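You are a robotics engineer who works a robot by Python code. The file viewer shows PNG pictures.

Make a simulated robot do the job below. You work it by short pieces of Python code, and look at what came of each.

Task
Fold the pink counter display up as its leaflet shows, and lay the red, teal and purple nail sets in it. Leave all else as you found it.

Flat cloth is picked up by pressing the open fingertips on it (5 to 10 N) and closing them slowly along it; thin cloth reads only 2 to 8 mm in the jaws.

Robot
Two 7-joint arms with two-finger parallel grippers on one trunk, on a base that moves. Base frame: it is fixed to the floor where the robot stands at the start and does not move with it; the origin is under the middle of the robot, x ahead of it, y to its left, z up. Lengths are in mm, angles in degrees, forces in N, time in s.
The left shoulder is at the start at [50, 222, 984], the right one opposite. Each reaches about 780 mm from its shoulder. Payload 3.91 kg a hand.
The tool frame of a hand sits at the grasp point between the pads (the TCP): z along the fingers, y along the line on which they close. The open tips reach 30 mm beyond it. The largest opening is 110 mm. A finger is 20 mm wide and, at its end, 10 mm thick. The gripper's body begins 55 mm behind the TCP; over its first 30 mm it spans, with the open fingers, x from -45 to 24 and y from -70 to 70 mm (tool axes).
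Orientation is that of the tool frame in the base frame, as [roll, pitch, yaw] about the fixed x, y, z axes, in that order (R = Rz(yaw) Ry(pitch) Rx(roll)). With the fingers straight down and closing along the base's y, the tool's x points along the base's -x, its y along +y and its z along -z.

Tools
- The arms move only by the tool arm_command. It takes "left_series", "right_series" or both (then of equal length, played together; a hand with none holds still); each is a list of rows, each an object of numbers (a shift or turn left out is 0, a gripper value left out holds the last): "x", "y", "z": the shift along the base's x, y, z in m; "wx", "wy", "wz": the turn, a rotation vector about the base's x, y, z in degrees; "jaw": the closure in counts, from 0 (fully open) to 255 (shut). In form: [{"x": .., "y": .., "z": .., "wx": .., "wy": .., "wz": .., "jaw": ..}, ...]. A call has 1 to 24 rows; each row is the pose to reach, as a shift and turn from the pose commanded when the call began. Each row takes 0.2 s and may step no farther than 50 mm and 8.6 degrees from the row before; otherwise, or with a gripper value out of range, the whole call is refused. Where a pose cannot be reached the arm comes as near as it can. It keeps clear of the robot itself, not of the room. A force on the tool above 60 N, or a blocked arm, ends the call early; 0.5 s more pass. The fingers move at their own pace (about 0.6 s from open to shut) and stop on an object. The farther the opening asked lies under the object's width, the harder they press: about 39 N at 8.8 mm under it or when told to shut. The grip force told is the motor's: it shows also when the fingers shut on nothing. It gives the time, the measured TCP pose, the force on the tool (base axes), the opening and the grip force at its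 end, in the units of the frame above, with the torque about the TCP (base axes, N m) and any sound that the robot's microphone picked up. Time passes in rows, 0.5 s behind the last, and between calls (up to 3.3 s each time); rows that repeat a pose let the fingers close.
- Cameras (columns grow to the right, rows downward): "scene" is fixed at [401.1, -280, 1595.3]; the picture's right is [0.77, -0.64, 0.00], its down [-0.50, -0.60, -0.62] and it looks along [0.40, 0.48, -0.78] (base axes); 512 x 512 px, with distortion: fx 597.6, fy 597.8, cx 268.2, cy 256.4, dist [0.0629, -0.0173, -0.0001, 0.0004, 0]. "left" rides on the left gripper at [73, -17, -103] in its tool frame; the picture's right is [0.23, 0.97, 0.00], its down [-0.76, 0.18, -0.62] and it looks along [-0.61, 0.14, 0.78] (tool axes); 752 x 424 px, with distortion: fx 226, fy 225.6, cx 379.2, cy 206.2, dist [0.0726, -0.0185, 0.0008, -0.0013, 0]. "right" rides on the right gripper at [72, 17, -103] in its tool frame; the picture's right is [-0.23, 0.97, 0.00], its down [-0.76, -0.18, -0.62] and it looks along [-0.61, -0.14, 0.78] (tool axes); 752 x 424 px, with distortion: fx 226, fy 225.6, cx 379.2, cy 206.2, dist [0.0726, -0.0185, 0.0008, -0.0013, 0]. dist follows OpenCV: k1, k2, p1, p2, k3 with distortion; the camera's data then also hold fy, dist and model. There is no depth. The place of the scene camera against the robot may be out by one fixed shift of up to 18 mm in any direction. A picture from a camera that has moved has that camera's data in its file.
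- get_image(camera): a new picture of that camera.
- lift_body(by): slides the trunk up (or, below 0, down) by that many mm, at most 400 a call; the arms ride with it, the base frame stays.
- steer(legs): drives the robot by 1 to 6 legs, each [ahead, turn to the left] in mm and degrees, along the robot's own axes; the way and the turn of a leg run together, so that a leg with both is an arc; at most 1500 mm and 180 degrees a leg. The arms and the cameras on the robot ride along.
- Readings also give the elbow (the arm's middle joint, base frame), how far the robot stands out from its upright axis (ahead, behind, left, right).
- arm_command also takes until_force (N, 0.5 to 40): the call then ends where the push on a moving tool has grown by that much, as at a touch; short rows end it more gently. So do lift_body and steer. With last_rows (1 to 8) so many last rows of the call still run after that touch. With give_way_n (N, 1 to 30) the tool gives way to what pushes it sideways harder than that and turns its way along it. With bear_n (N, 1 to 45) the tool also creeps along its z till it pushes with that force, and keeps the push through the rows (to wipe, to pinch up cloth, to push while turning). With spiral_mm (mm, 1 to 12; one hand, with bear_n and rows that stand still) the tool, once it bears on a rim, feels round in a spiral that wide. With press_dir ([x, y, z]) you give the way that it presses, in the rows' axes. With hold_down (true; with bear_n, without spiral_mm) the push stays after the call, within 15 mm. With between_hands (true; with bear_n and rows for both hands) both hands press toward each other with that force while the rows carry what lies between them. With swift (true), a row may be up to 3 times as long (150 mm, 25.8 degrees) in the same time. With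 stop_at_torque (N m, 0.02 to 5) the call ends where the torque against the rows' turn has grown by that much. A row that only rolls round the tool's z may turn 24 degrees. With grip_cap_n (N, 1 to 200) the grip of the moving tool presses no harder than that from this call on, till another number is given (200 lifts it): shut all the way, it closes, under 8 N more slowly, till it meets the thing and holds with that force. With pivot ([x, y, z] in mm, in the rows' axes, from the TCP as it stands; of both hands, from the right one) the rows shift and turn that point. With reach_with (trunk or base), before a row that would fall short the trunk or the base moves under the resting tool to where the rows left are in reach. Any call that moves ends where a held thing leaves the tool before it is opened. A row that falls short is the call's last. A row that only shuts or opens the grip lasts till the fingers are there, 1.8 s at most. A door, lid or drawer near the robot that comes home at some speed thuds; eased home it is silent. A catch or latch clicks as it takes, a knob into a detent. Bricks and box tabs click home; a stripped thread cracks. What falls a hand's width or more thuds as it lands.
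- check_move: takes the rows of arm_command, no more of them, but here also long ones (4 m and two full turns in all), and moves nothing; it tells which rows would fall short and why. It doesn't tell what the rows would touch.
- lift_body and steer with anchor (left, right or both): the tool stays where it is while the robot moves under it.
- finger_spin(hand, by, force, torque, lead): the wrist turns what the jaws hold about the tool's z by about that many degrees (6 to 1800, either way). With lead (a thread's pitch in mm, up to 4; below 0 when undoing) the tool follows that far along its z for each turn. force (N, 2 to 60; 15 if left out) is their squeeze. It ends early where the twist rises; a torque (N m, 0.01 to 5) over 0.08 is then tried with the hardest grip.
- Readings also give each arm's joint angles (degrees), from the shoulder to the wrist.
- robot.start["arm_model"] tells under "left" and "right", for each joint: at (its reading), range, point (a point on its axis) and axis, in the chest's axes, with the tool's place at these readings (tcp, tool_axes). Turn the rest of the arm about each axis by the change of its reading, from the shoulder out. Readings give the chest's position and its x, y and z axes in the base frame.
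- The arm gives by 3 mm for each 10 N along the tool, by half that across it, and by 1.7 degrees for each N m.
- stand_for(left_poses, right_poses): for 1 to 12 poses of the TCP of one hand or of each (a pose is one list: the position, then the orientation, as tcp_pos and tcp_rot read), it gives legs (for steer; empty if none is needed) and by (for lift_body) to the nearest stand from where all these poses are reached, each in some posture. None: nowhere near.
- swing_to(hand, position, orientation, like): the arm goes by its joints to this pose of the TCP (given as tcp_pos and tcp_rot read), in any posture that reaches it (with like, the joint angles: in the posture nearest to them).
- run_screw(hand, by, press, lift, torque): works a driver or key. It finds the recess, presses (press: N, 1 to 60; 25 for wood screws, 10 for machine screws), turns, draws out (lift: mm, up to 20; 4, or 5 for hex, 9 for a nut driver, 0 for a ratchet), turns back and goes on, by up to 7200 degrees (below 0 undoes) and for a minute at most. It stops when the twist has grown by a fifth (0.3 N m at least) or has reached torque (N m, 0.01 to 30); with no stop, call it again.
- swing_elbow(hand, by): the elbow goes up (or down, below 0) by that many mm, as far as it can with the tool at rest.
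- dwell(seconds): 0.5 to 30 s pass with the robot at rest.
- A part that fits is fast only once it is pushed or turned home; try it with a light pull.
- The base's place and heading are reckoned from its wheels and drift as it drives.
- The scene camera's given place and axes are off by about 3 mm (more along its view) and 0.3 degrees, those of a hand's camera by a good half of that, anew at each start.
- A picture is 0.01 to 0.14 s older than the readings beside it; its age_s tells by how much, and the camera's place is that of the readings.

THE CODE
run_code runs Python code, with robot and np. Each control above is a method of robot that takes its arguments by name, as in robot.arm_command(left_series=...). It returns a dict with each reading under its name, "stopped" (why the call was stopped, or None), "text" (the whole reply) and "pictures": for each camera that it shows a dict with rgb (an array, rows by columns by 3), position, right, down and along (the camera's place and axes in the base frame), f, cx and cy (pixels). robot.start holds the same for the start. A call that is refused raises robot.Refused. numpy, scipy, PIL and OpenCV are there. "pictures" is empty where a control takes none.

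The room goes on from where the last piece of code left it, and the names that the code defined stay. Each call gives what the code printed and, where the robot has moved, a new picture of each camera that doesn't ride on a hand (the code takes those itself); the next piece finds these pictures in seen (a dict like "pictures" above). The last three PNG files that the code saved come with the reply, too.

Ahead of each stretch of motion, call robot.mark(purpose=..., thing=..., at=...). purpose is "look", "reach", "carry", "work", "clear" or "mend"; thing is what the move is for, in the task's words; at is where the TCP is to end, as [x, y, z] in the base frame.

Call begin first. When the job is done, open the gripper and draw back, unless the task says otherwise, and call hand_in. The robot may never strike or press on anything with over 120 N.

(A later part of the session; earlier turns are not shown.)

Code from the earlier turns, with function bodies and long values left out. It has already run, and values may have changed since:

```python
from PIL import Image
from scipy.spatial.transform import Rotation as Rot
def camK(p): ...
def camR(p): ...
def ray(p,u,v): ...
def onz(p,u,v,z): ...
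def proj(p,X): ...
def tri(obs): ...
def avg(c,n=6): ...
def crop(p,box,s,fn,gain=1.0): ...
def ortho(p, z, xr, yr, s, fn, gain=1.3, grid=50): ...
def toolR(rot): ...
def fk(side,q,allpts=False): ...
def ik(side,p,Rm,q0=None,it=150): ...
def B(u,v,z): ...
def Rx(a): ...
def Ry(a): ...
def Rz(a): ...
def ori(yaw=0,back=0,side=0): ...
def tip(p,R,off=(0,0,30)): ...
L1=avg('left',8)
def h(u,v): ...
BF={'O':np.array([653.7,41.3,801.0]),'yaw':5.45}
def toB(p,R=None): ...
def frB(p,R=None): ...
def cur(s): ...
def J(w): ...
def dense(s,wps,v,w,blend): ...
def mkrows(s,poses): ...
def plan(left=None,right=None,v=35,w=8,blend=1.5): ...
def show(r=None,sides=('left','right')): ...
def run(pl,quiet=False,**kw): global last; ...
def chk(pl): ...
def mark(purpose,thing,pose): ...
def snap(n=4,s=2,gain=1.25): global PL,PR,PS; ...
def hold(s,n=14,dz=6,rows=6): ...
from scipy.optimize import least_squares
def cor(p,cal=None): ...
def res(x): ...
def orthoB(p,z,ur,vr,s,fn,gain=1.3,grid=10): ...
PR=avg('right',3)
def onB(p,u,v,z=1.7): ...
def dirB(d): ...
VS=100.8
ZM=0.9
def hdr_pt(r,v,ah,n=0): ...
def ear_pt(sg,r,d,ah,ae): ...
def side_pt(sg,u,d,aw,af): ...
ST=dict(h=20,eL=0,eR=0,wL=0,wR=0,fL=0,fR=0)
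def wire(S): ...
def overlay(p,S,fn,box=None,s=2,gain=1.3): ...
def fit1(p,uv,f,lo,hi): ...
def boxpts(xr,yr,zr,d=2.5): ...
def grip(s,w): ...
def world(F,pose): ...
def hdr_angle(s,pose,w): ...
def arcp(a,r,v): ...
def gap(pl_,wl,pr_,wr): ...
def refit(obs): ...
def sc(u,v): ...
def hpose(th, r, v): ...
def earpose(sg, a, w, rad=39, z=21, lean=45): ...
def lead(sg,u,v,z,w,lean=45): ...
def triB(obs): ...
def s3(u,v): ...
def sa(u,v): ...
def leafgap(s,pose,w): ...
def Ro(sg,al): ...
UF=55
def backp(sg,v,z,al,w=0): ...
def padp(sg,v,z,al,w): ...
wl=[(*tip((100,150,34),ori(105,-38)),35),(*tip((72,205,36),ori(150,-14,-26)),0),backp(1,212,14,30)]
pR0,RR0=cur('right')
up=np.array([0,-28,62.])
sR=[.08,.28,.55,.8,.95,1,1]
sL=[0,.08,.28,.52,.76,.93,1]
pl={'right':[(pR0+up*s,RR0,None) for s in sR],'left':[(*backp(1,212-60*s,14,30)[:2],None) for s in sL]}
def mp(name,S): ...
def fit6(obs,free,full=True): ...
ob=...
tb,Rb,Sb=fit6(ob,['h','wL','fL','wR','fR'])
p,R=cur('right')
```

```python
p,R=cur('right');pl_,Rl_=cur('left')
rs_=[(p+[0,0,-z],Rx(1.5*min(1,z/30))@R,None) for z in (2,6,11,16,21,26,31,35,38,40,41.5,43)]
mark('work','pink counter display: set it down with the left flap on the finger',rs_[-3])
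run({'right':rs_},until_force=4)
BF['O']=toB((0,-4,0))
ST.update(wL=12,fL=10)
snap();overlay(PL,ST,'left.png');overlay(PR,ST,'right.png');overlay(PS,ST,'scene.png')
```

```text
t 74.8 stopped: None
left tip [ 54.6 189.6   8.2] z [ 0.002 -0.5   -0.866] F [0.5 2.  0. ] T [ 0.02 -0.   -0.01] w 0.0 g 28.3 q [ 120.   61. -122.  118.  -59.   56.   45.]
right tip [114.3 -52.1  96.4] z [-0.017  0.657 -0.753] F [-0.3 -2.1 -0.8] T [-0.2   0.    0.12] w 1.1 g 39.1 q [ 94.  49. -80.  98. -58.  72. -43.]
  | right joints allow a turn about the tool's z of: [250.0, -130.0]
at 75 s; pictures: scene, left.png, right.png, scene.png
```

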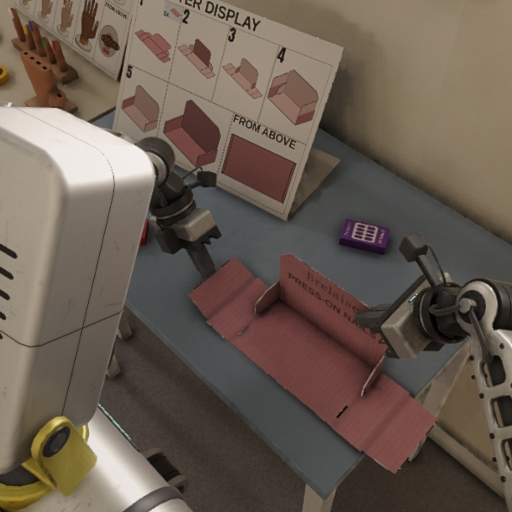

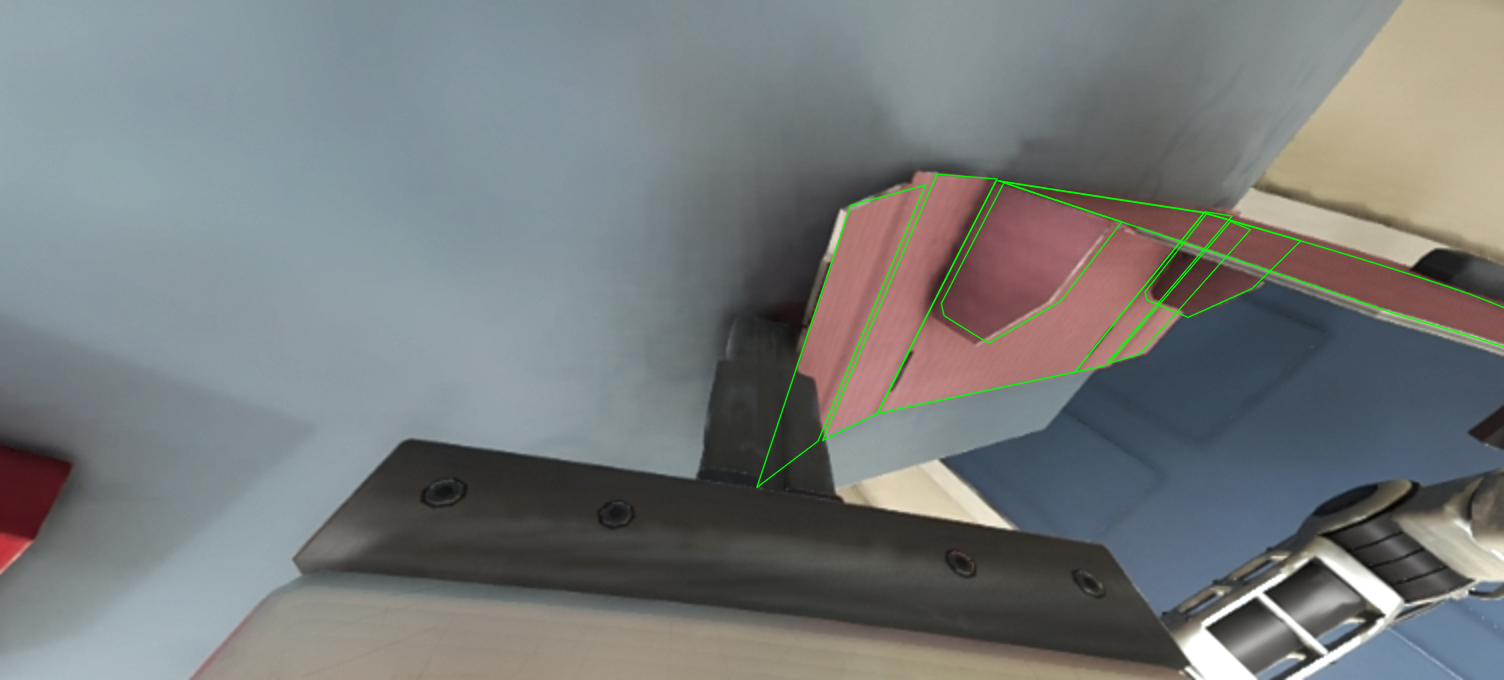

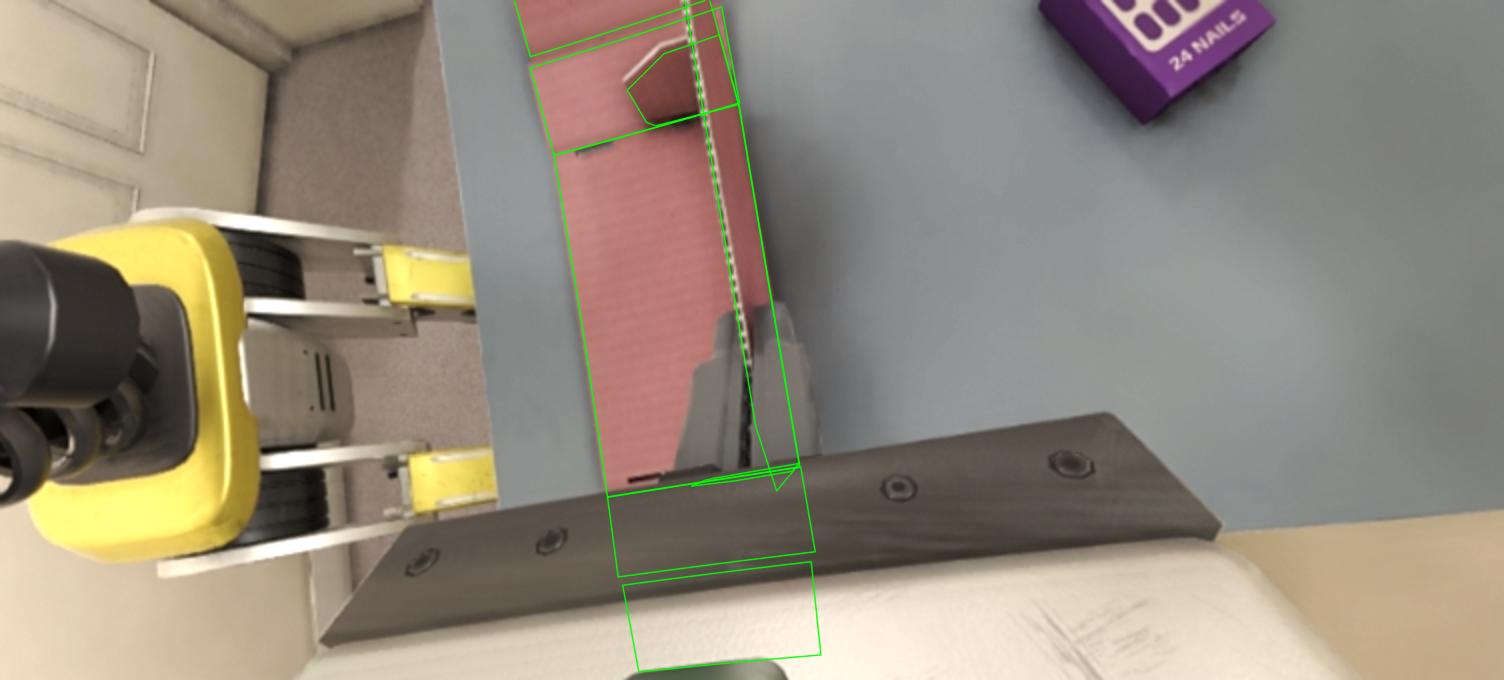

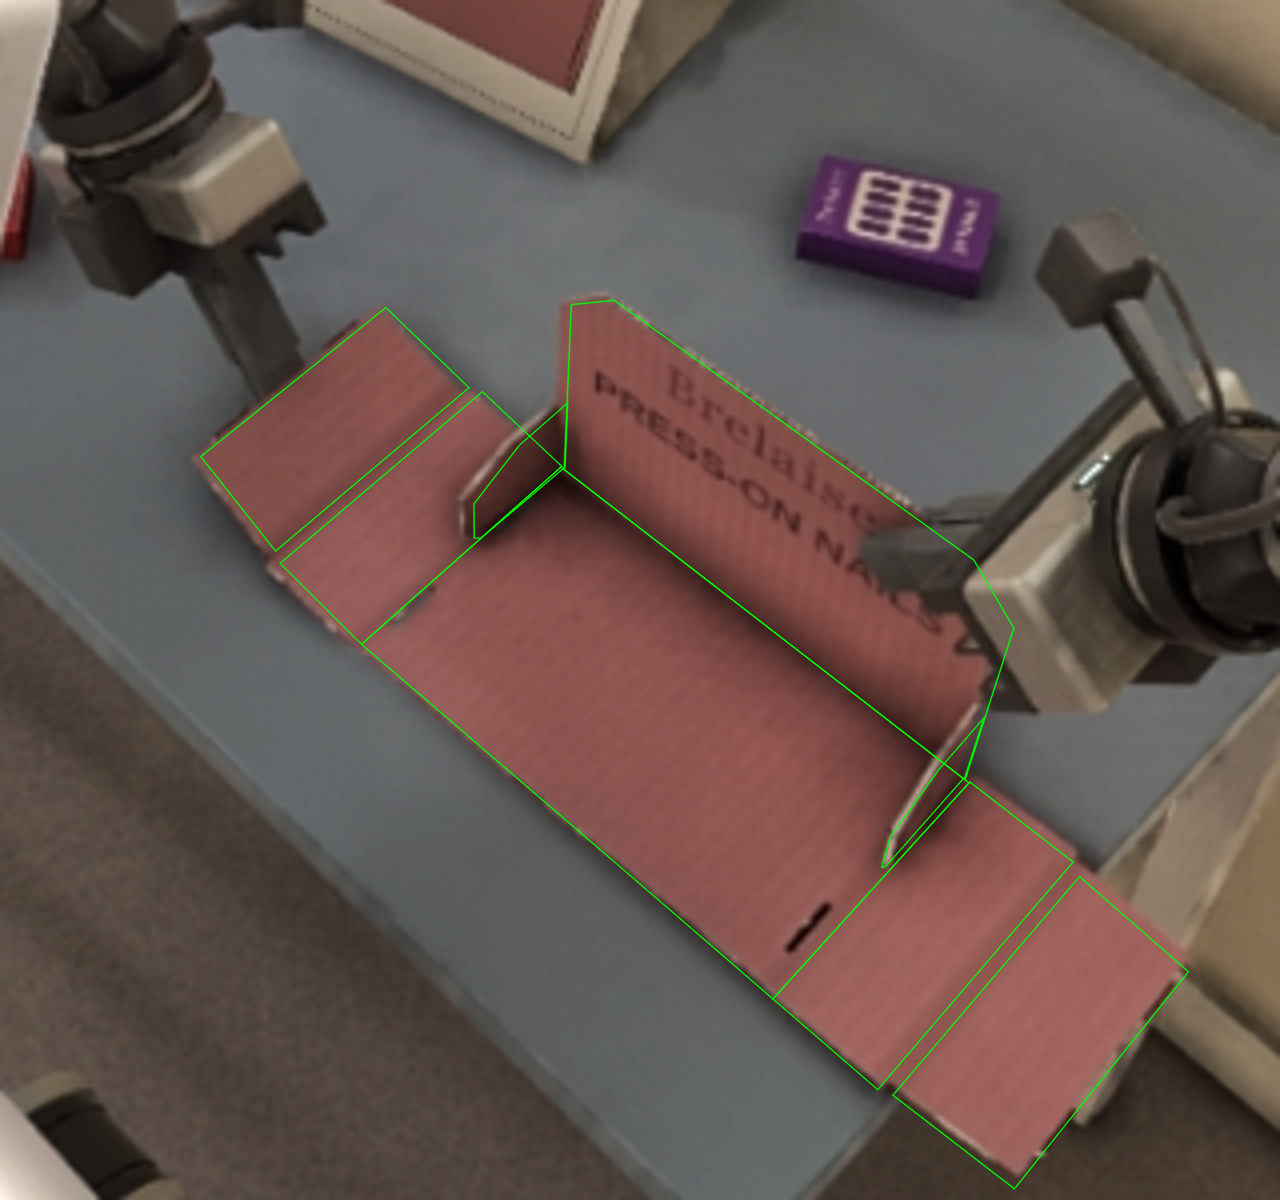

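```python
ob=[(PS,sc(606,294),('h',124.6,79)),(PS,sc(562,299),('h',105,99)),(PS,sc(384,308),('s',1,105.8,96.7)),(PS,sc(194,458),('s',1,5,96.7)),(PS,sc(1191,957),('s',-1,105.8,96.7)),(PS,sc(1018,1176),('s',-1,5,96.7)),
(PS,sc(394,624),('b',14.3,96.1)),(PS,sc(432,588),('b',37.6,96.1)),(PS,sc(789,949),('b',14.3,-96.1)),(PS,sc(829,906),('b',37.6,-96.1)),(PS,sc(267,568),('s',1,0,46.8)),
(PL,h(845,207),('s',1,105.8,96.7)),(PL,h(917,172),('s',1,112,46.8)),(PL,h(893,390),('b',14.3,96.1)),(PL,h(911,351),('b',37.6,96.1)),(PR,h(576,154),('b',14.3,96.1)),(PR,h(613,144),('b',37.6,96.1)),(PR,h(527,60),('s',1,0,46.8)),(PR,h(623,80),('e',1,29.5,51.2)),(PL,h(977,343),('e',1,29.5,51.2))]
tb,Rb,Sb=fit6(ob,['h','wL','fL','wR','eL'])
for n in (('s',1,55,96.7),('b',0,100),('b',111,100),('b',0,-100),('b',111,-100),('h',124.6,79),('h',124.6,-79)): print(n,(Rb@mp(n,Sb)+tb).round(1))
p,R=cur('left');print('edge',p+R@[0,10,30],'step',p+R@[0,15,8])
p,R=cur('right');print('R tip in blank',Rb.T@(p+R@[0,0,30]-tb),Rb.T@R[:,2])
crop(PL,(340,60,600,260),6,'left.png',1.5)
```

```text
pose [ 0.1  1.1  1.8 -1.1  0.9  0.5] {'h': np.float64(89.1), 'wL': np.float64(10.4), 'fL': np.float64(17.2), 'wR': np.float64(0.6), 'eL': np.float64(85.4)} res 2.0 0.64
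('s', 1, 55, 96.7) [ 54.  193.3  29.5]
('b', 0, 100) [ -0.7 101.1   1.6]
('b', 111, 100) [ 1.103e+02  1.020e+02 -1.000e-01]
('b', 0, -100) [  1.  -98.8   5.4]
('b', 111, -100) [112.  -97.9   3.8]
('h', 124.6, 79) [114.8  83.5 124. ]
('h', 124.6, -79) [116.1 -74.5 127.1]
edge [ 54.58275206 184.9158963   13.21926984] step [ 54.53199407 191.58568222  34.7717959 ]
R tip in blank [112.33997276 -52.03308398  95.28969476] [-6.27752261e-04  6.72069313e-01 -7.40487978e-01]
at 75 s; pictures: left.png
```

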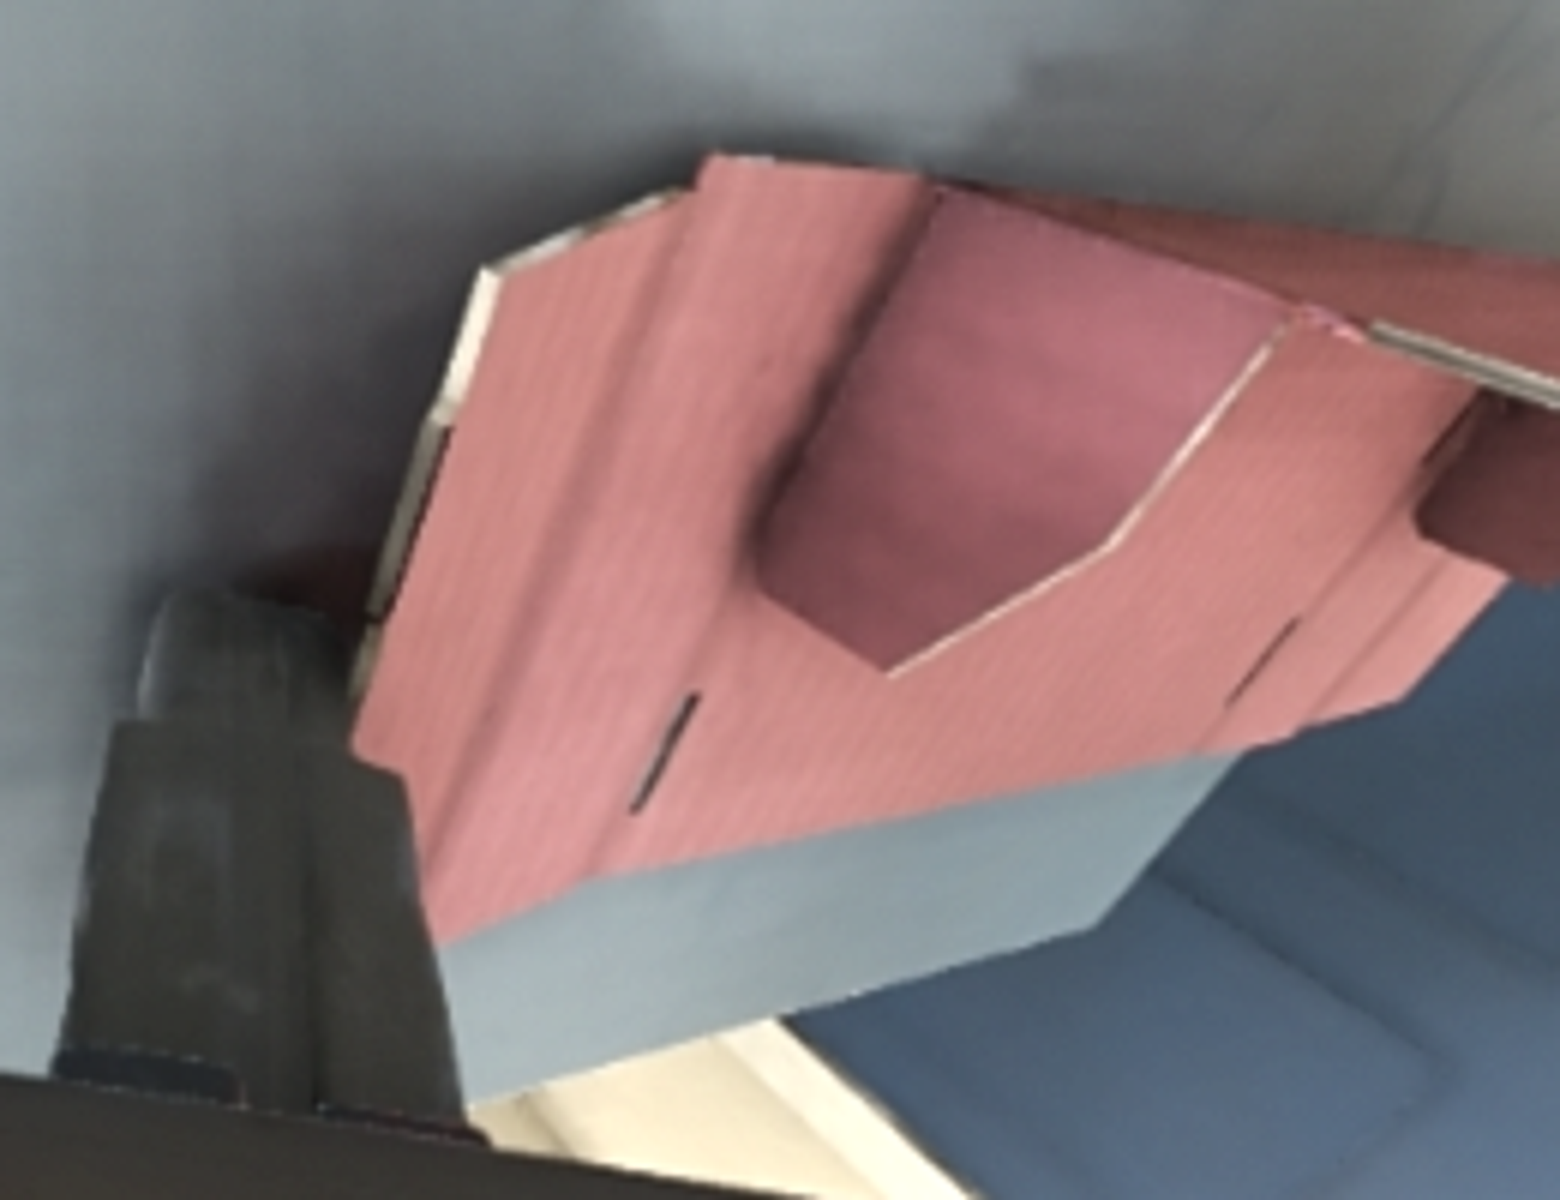

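```python
BF['O']=toB((0,1.8,0));BF['yaw']+=0.3
def top_pt(tw,phi):
    a=np.radians(tw);m=np.radians((tw+phi)/2)
    return np.array([VS,ZM])+46.3*np.array([np.cos(a),np.sin(a)])+4.6*np.array([np.cos(m),np.sin(m)])
def on_flap(tw,phi,s,n=0.3):
    f=np.radians(phi);return top_pt(tw,phi)+s*np.array([np.cos(f),np.sin(f)])+n*np.array([np.sin(f),-np.cos(f)])
def side_pt(sg,u,d,aw,af):
    t=np.radians(aw);q=np.array([VS,ZM])+min(d,46.3)*np.array([np.cos(t),np.sin(t)])
    if d>46.3: t=np.radians(aw+af/2);q=q+min(d-46.3,4.6)*np.array([np.cos(t),np.sin(t)])
    if d>50.9: t=np.radians(aw+af);q=q+(d-50.9)*np.array([np.cos(t),np.sin(t)])
    return np.array([u,sg*q[0],q[1]])
wl=[]
for tw,phi,al in ((14,34,34),(19,42,38),(25,50,42)):
    e=on_flap(tw,phi,45.8,0.8)-17*np.array([np.sin(np.radians(al)),np.cos(np.radians(al))]);wl.append(backp(1,*e,al));print(e.round(1))
for tw,phi,s,al in ((33,63,28,42),(45,75,24,42),(58,86,21,40),(70,97,19,37),(82,110,19,33),(90,120,19,30)):
    e=on_flap(tw,phi,s);wl.append(backp(1,*e,al));print(e.round(1))
print(cur('left')[0]+cur('left')[1]@[0,10,30],[world(grip('left',0),a)['body'][:,2].min().round() for a in wl])
p,R=cur('right')
pl=plan(left=wl,right=[(p+[0,0,-1.3],Rx(0.5)@R)],v=9,w=5);chk(pl)
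mark('work','pink counter display: fold the left side wall up',wl[-1])
run(pl)
ST.update(wL=90,fL=30,eL=90)
snap();overlay(PL,ST,'left.png');overlay(PR,ST,'right.png');overlay(PS,ST,'scene.png')
```

```text
[178.8  24.8]
[172.6  35. ]
[165.1  45.2]
[155.7  54.3]
[142.3  60.7]
[128.5  65.5]
[115.1  67.9]
[100.5  69.3]
[90.4 68.2]
[ 55.54079206 182.82759288  13.21926984] [np.float64(51.0), np.float64(53.0), np.float64(55.0), np.float64(64.0), np.float64(70.0), np.float64(79.0), np.float64(88.0), np.float64(97.0), np.float64(102.0)]
rows 15 every row is in reach
t 78.1 stopped: None
left tip [53.  99.3 63.6] z [-0.005 -0.497 -0.868] F [ 0.6  2.5 -1. ] T [0.06 0.   0.  ] w 0.0 g 27.9 q [ 124.   44. -117.  116.  -53.   52.   58.]
right tip [112.9 -51.   95.2] z [-0.014  0.668 -0.744] F [-0.2 -2.9 -0.1] T [-0.05  0.01  0.08] w 1.1 g 39.1 q [ 93.  50. -80.  98. -57.  71. -44.]
  | left joints allow a turn about the tool's z of: [240.0, -140.0]
  | right joints allow a turn about the tool's z of: [250.0, -130.0]
at 78 s; pictures: scene, left.png, right.png, scene.png
```

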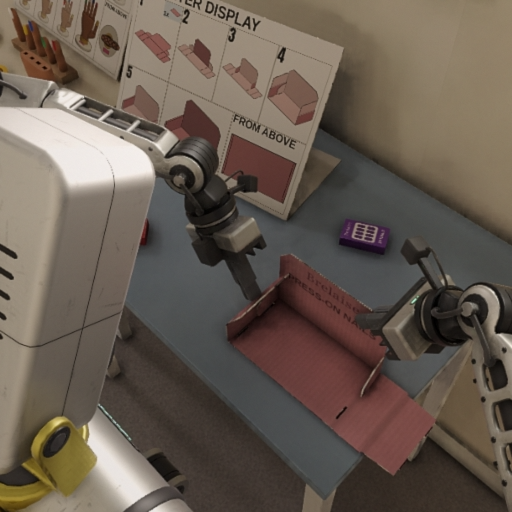

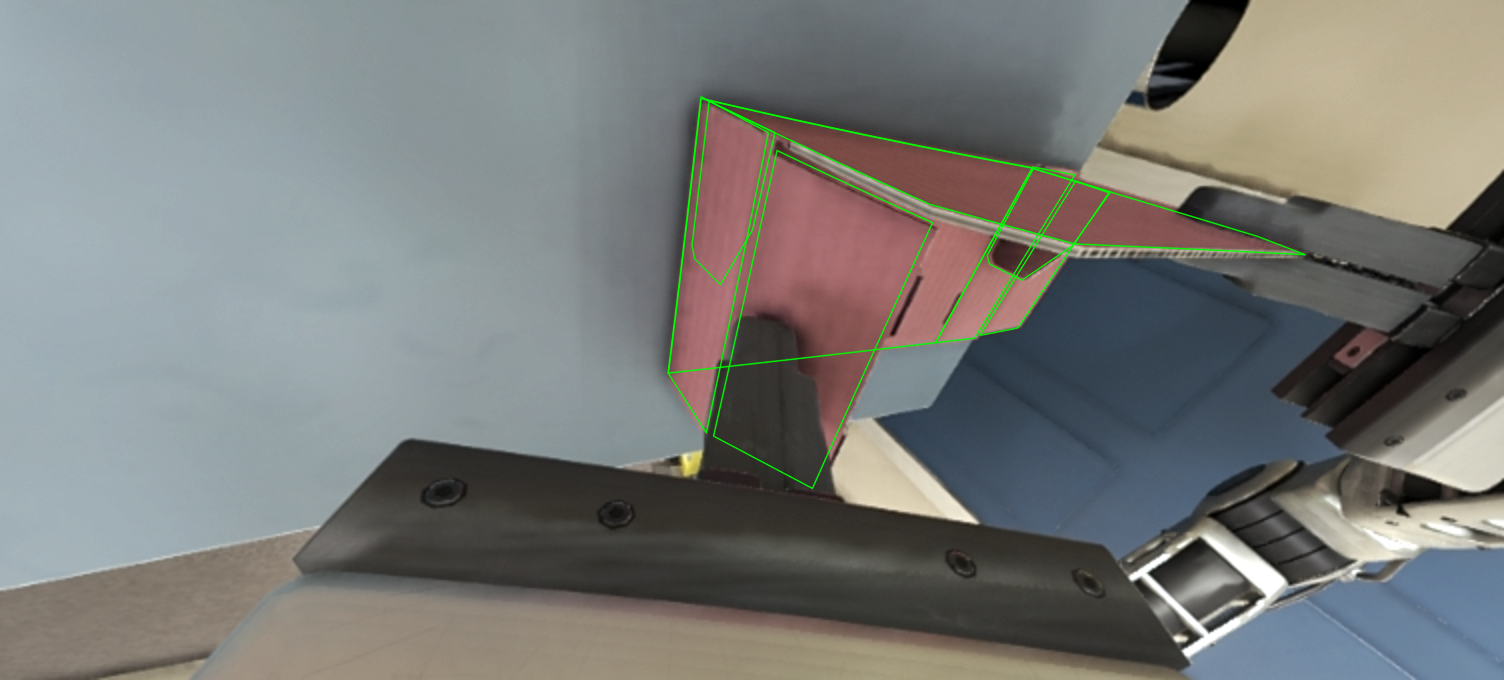

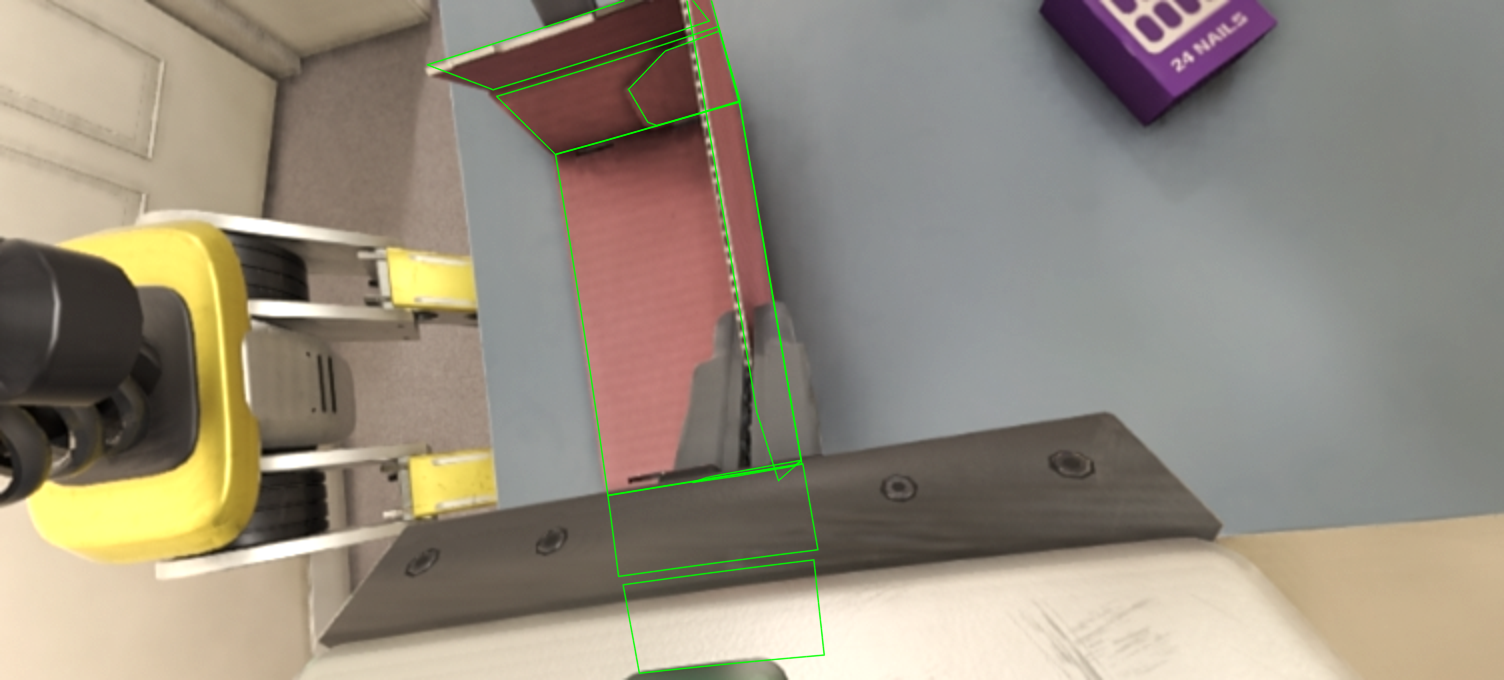

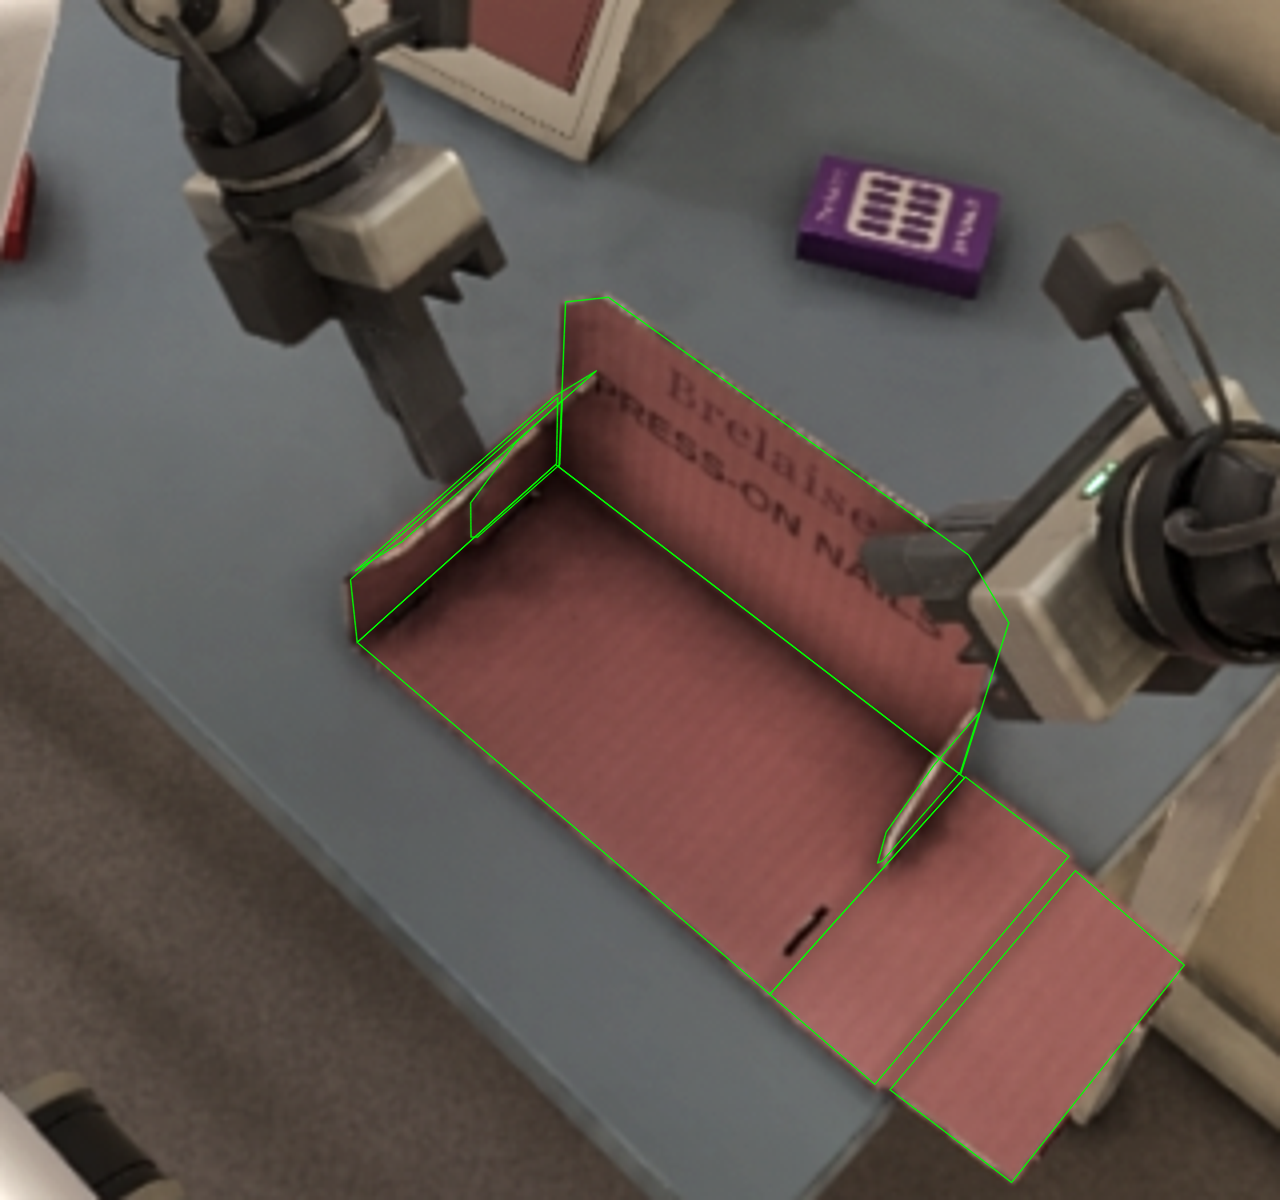

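```python
def rollpose(sg,phi):
    xs=[120,128,140,155,170,185,200,215,230,243,254]
    al=np.interp(phi,xs,[30,28,25,22,20,18,15,11,7,3,0]);s=np.interp(phi,xs,[9,16,23,28,30,31,31.5,32,32,32,32]);vo=np.interp(phi,xs,[99.5,104,106,108,108,106,104,103,102.6,102.4,102.2])
    d=np.array([np.cos(np.radians(al)),-np.sin(np.radians(al))])
    Pp=on_flap(90,phi,s+10)+10*d if phi<180-al else on_flap(90,phi,s,0.8)
    w=(vo-Pp[0])/d[0]
    return padp(sg,*Pp,al,w)
ph=[126,133,141,150,159,168,177,186,195,204,213]
wl=[rollpose(1,a) for a in ph]
for a,x in zip(ph,wl): print(a,(x[0]+x[1]@[0,x[2]/2,30]).round(1),(x[0]+x[1]@[0,-x[2]/2,30]).round(1),round(x[2],1),hdr_angle('left',x,x[2]).get('cam'),gap(x,x[2],cur('right'),1))
x=rollpose(1,254);print(hdr_angle('left',x,x[2]),gap(x,x[2],cur('right'),1))
mark('work','pink counter display: roll the left flap over',wl[-1])
run({'left':wl})
ST.update(fL=123)
snap();overlay(PL,ST,'left.png');overlay(PR,ST,'right.png');overlay(PS,ST,'scene.png')
```

```text
126 [55.  94.2 66.6] [ 55.  102.9  61.9] 9.9 None 137.7
133 [55.  88.5 68.3] [ 55.  104.8  60.1] 18.2 None 132.0
141 [55.  82.2 68.4] [ 55.  106.1  57.3] 26.4 None 126.0
150 [55.  76.4 65.7] [ 55.  107.3  52.6] 33.6 None 120.7
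159 [55.  71.8 62. ] [ 55.  108.   47.7] 38.9 None 116.1
168 [55.  69.  57.7] [ 55.  108.   43.3] 41.6 None 111.3
177 [55.  67.3 52.9] [ 55.  107.1  39.2] 42.1 None 105.9
186 [55.  66.4 47.8] [ 55.  105.9  35.2] 41.4 None 100.7
195 [55.  66.7 42.7] [ 55.  104.7  31.8] 39.5 None 95.2
204 [55.  67.7 37.6] [ 55.  103.7  28.6] 37.1 None 89.9
213 [55.  69.5 32.7] [ 55.  103.1  25.8] 34.3 None 84.8
{'f+': (np.float64(114.6), np.float64(166.1)), 'body': (np.float64(104.7), np.float64(125.0))} 71.3
t 80.8 stopped: None
left tip [57.1 86.4 28.8] z [ 0.001 -0.201 -0.98 ] F [0.  1.7 3.4] T [0.06 0.04 0.02] w 34.8 g 0.0 q [ 127.   27. -121.  110.  -58.   58.   69.]
right tip [112.8 -50.8  95.5] z [-0.017  0.664 -0.747] F [ 1.3 -1.7 -0.4] T [-0.21  0.06  0.07] w 1.1 g 39.3 q [ 93.  49. -80.  98. -57.  71. -43.]
  | left joints allow a turn about the tool's z of: [250.0, -130.0]
at 81 s; pictures: scene, left.png, right.png, scene.png
```

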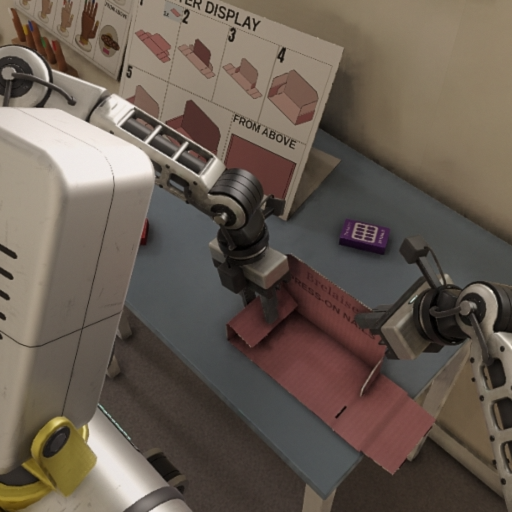

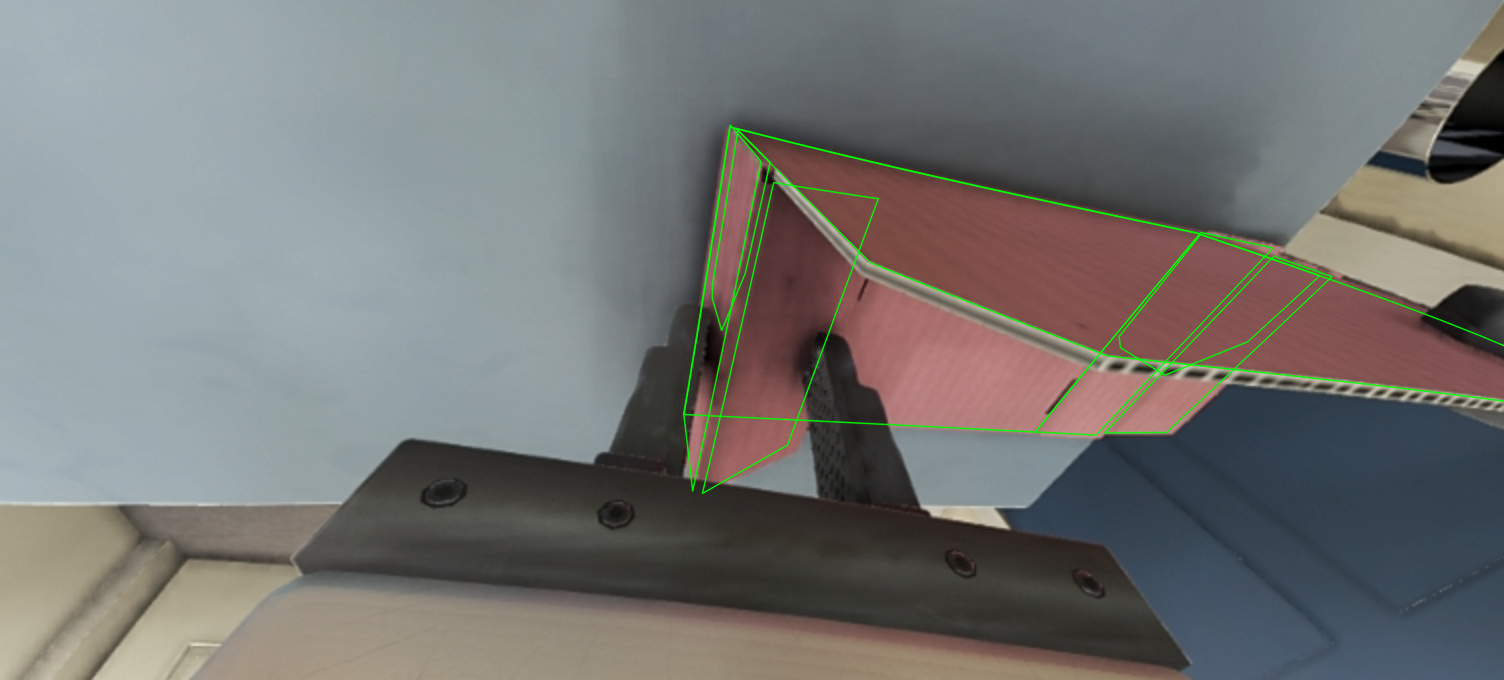

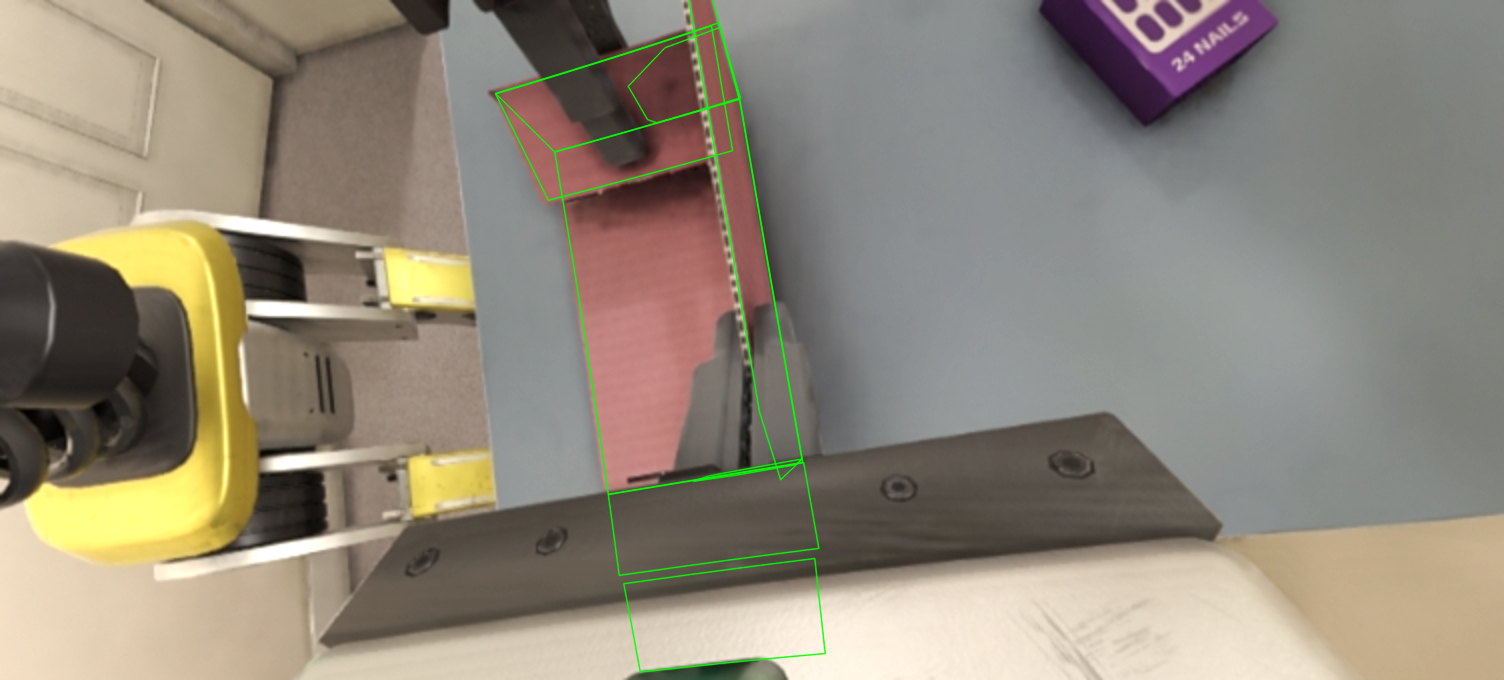

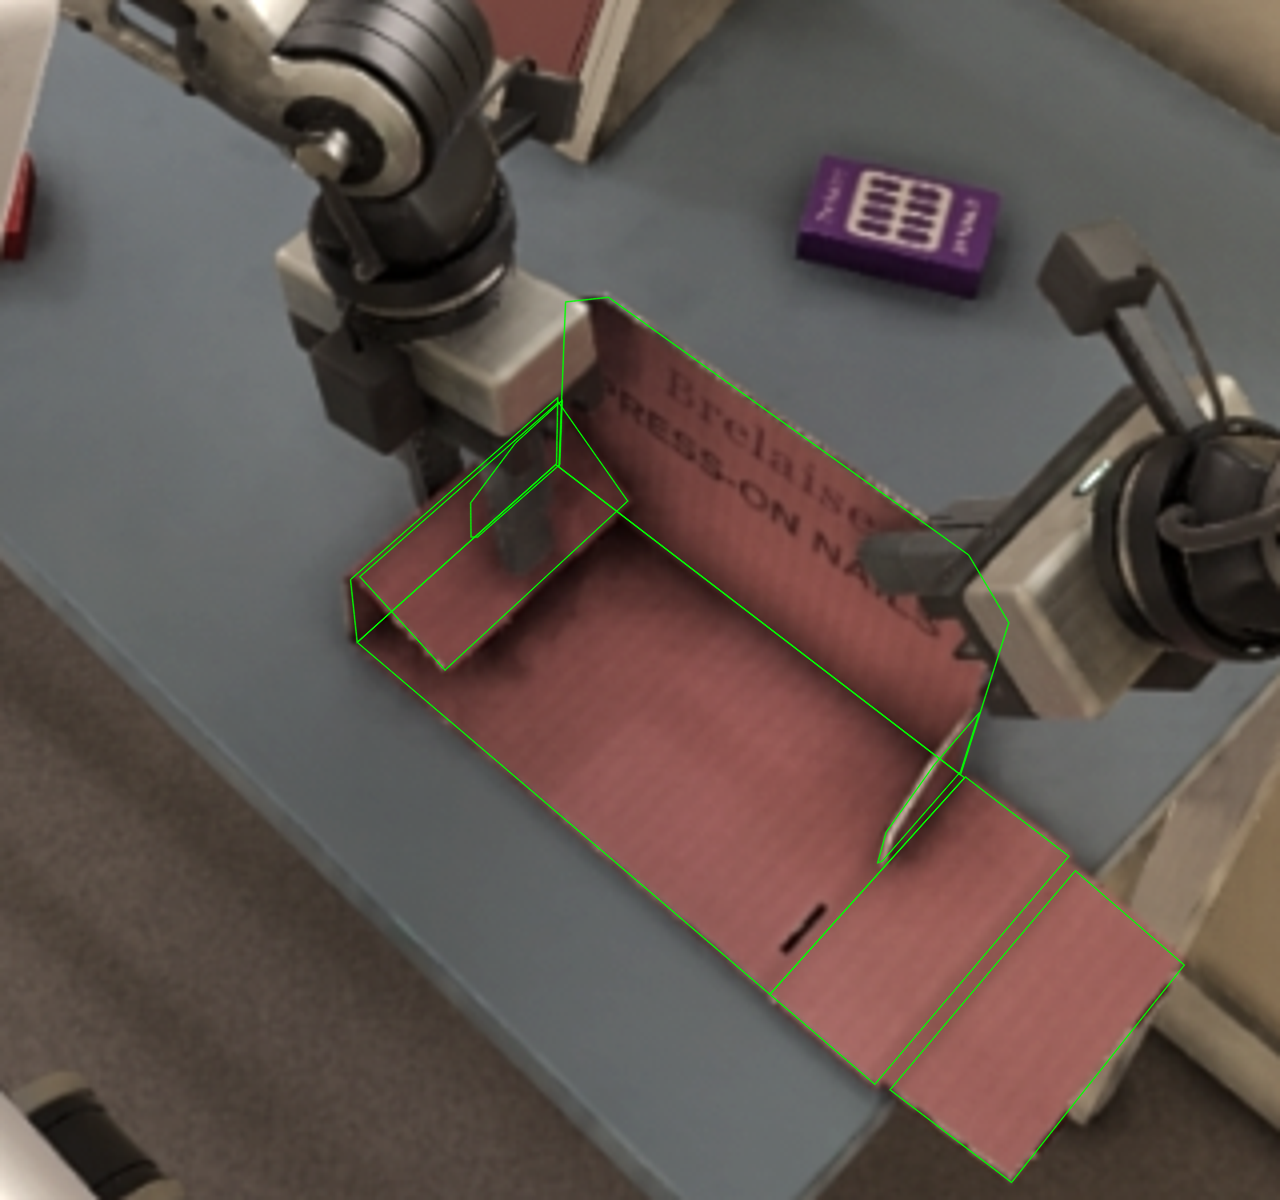

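```python
BF['O']=toB((0,0.6,0))
wl=[rollpose(1,a) for a in (221,230,239,247,254)]
c=lambda v,z,w:(*tip((UF,v,z),Ro(1,0)),w)
wl+=[c(96,16,12.2)]
mark('work','pink counter display: press the left flap home',wl[-1])
run({'left':wl})
snap(2);Image.open('left.png').save('a.png')
run({'left':[c(97.5,16,8),c(98.5,16,0),c(98.5,16,0),c(98.5,16,0),c(98.5,16,0)]},grip_cap_n=20)
ST.update(fL=180)
snap();overlay(PR,ST,'right.png');crop(PL,(280,40,500,260),6,'left.png',1.5);crop(PS,(200,240,330,370),10,'scene.png',1.7)
```

```text
t 82.1 stopped: None
left tip [56.7 94.2 19.5] z [-0.002 -0.005 -1.   ] F [0.1 0.4 9.8] T [-0.18  0.14 -0.02] w 15.3 g 12.1 q [ 128.   18. -123.  107.  -58.   65.   72.]
right tip [113.2 -51.3  94.2] z [-0.013  0.664 -0.748] F [ 0.7 -2.6 -0.5] T [-0.25 -0.02  0.19] w 1.1 g 38.8 q [ 93.  49. -80.  98. -57.  72. -44.]
  | left joints allow a turn about the tool's z of: [250.0, -120.0]
t 83.2 stopped: None
left tip [55.2 95.3 21.3] z [ 0.003 -0.014 -1.   ] F [-0.  -3.4 14.8] T [-0.39  0.06  0.03] w 14.4 g 19.0 q [ 128.   19. -123.  108.  -58.   64.   72.]
right tip [113.2 -50.2  93.5] z [-0.016  0.665 -0.746] F [ 0.  -0.5 -2.3] T [-0.1   0.05  0.11] w 1.1 g 38.6 q [ 93.  49. -80.  98. -57.  71. -43.]
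  | left_mean force: [1.27, -4.05, 14.7]
  | right_mean force: [-0.16, -0.73, -2.1]
  | left joints allow a turn about the tool's z of: [250.0, -120.0]
at 83 s; pictures: scene, right.png, left.png, scene.png
```

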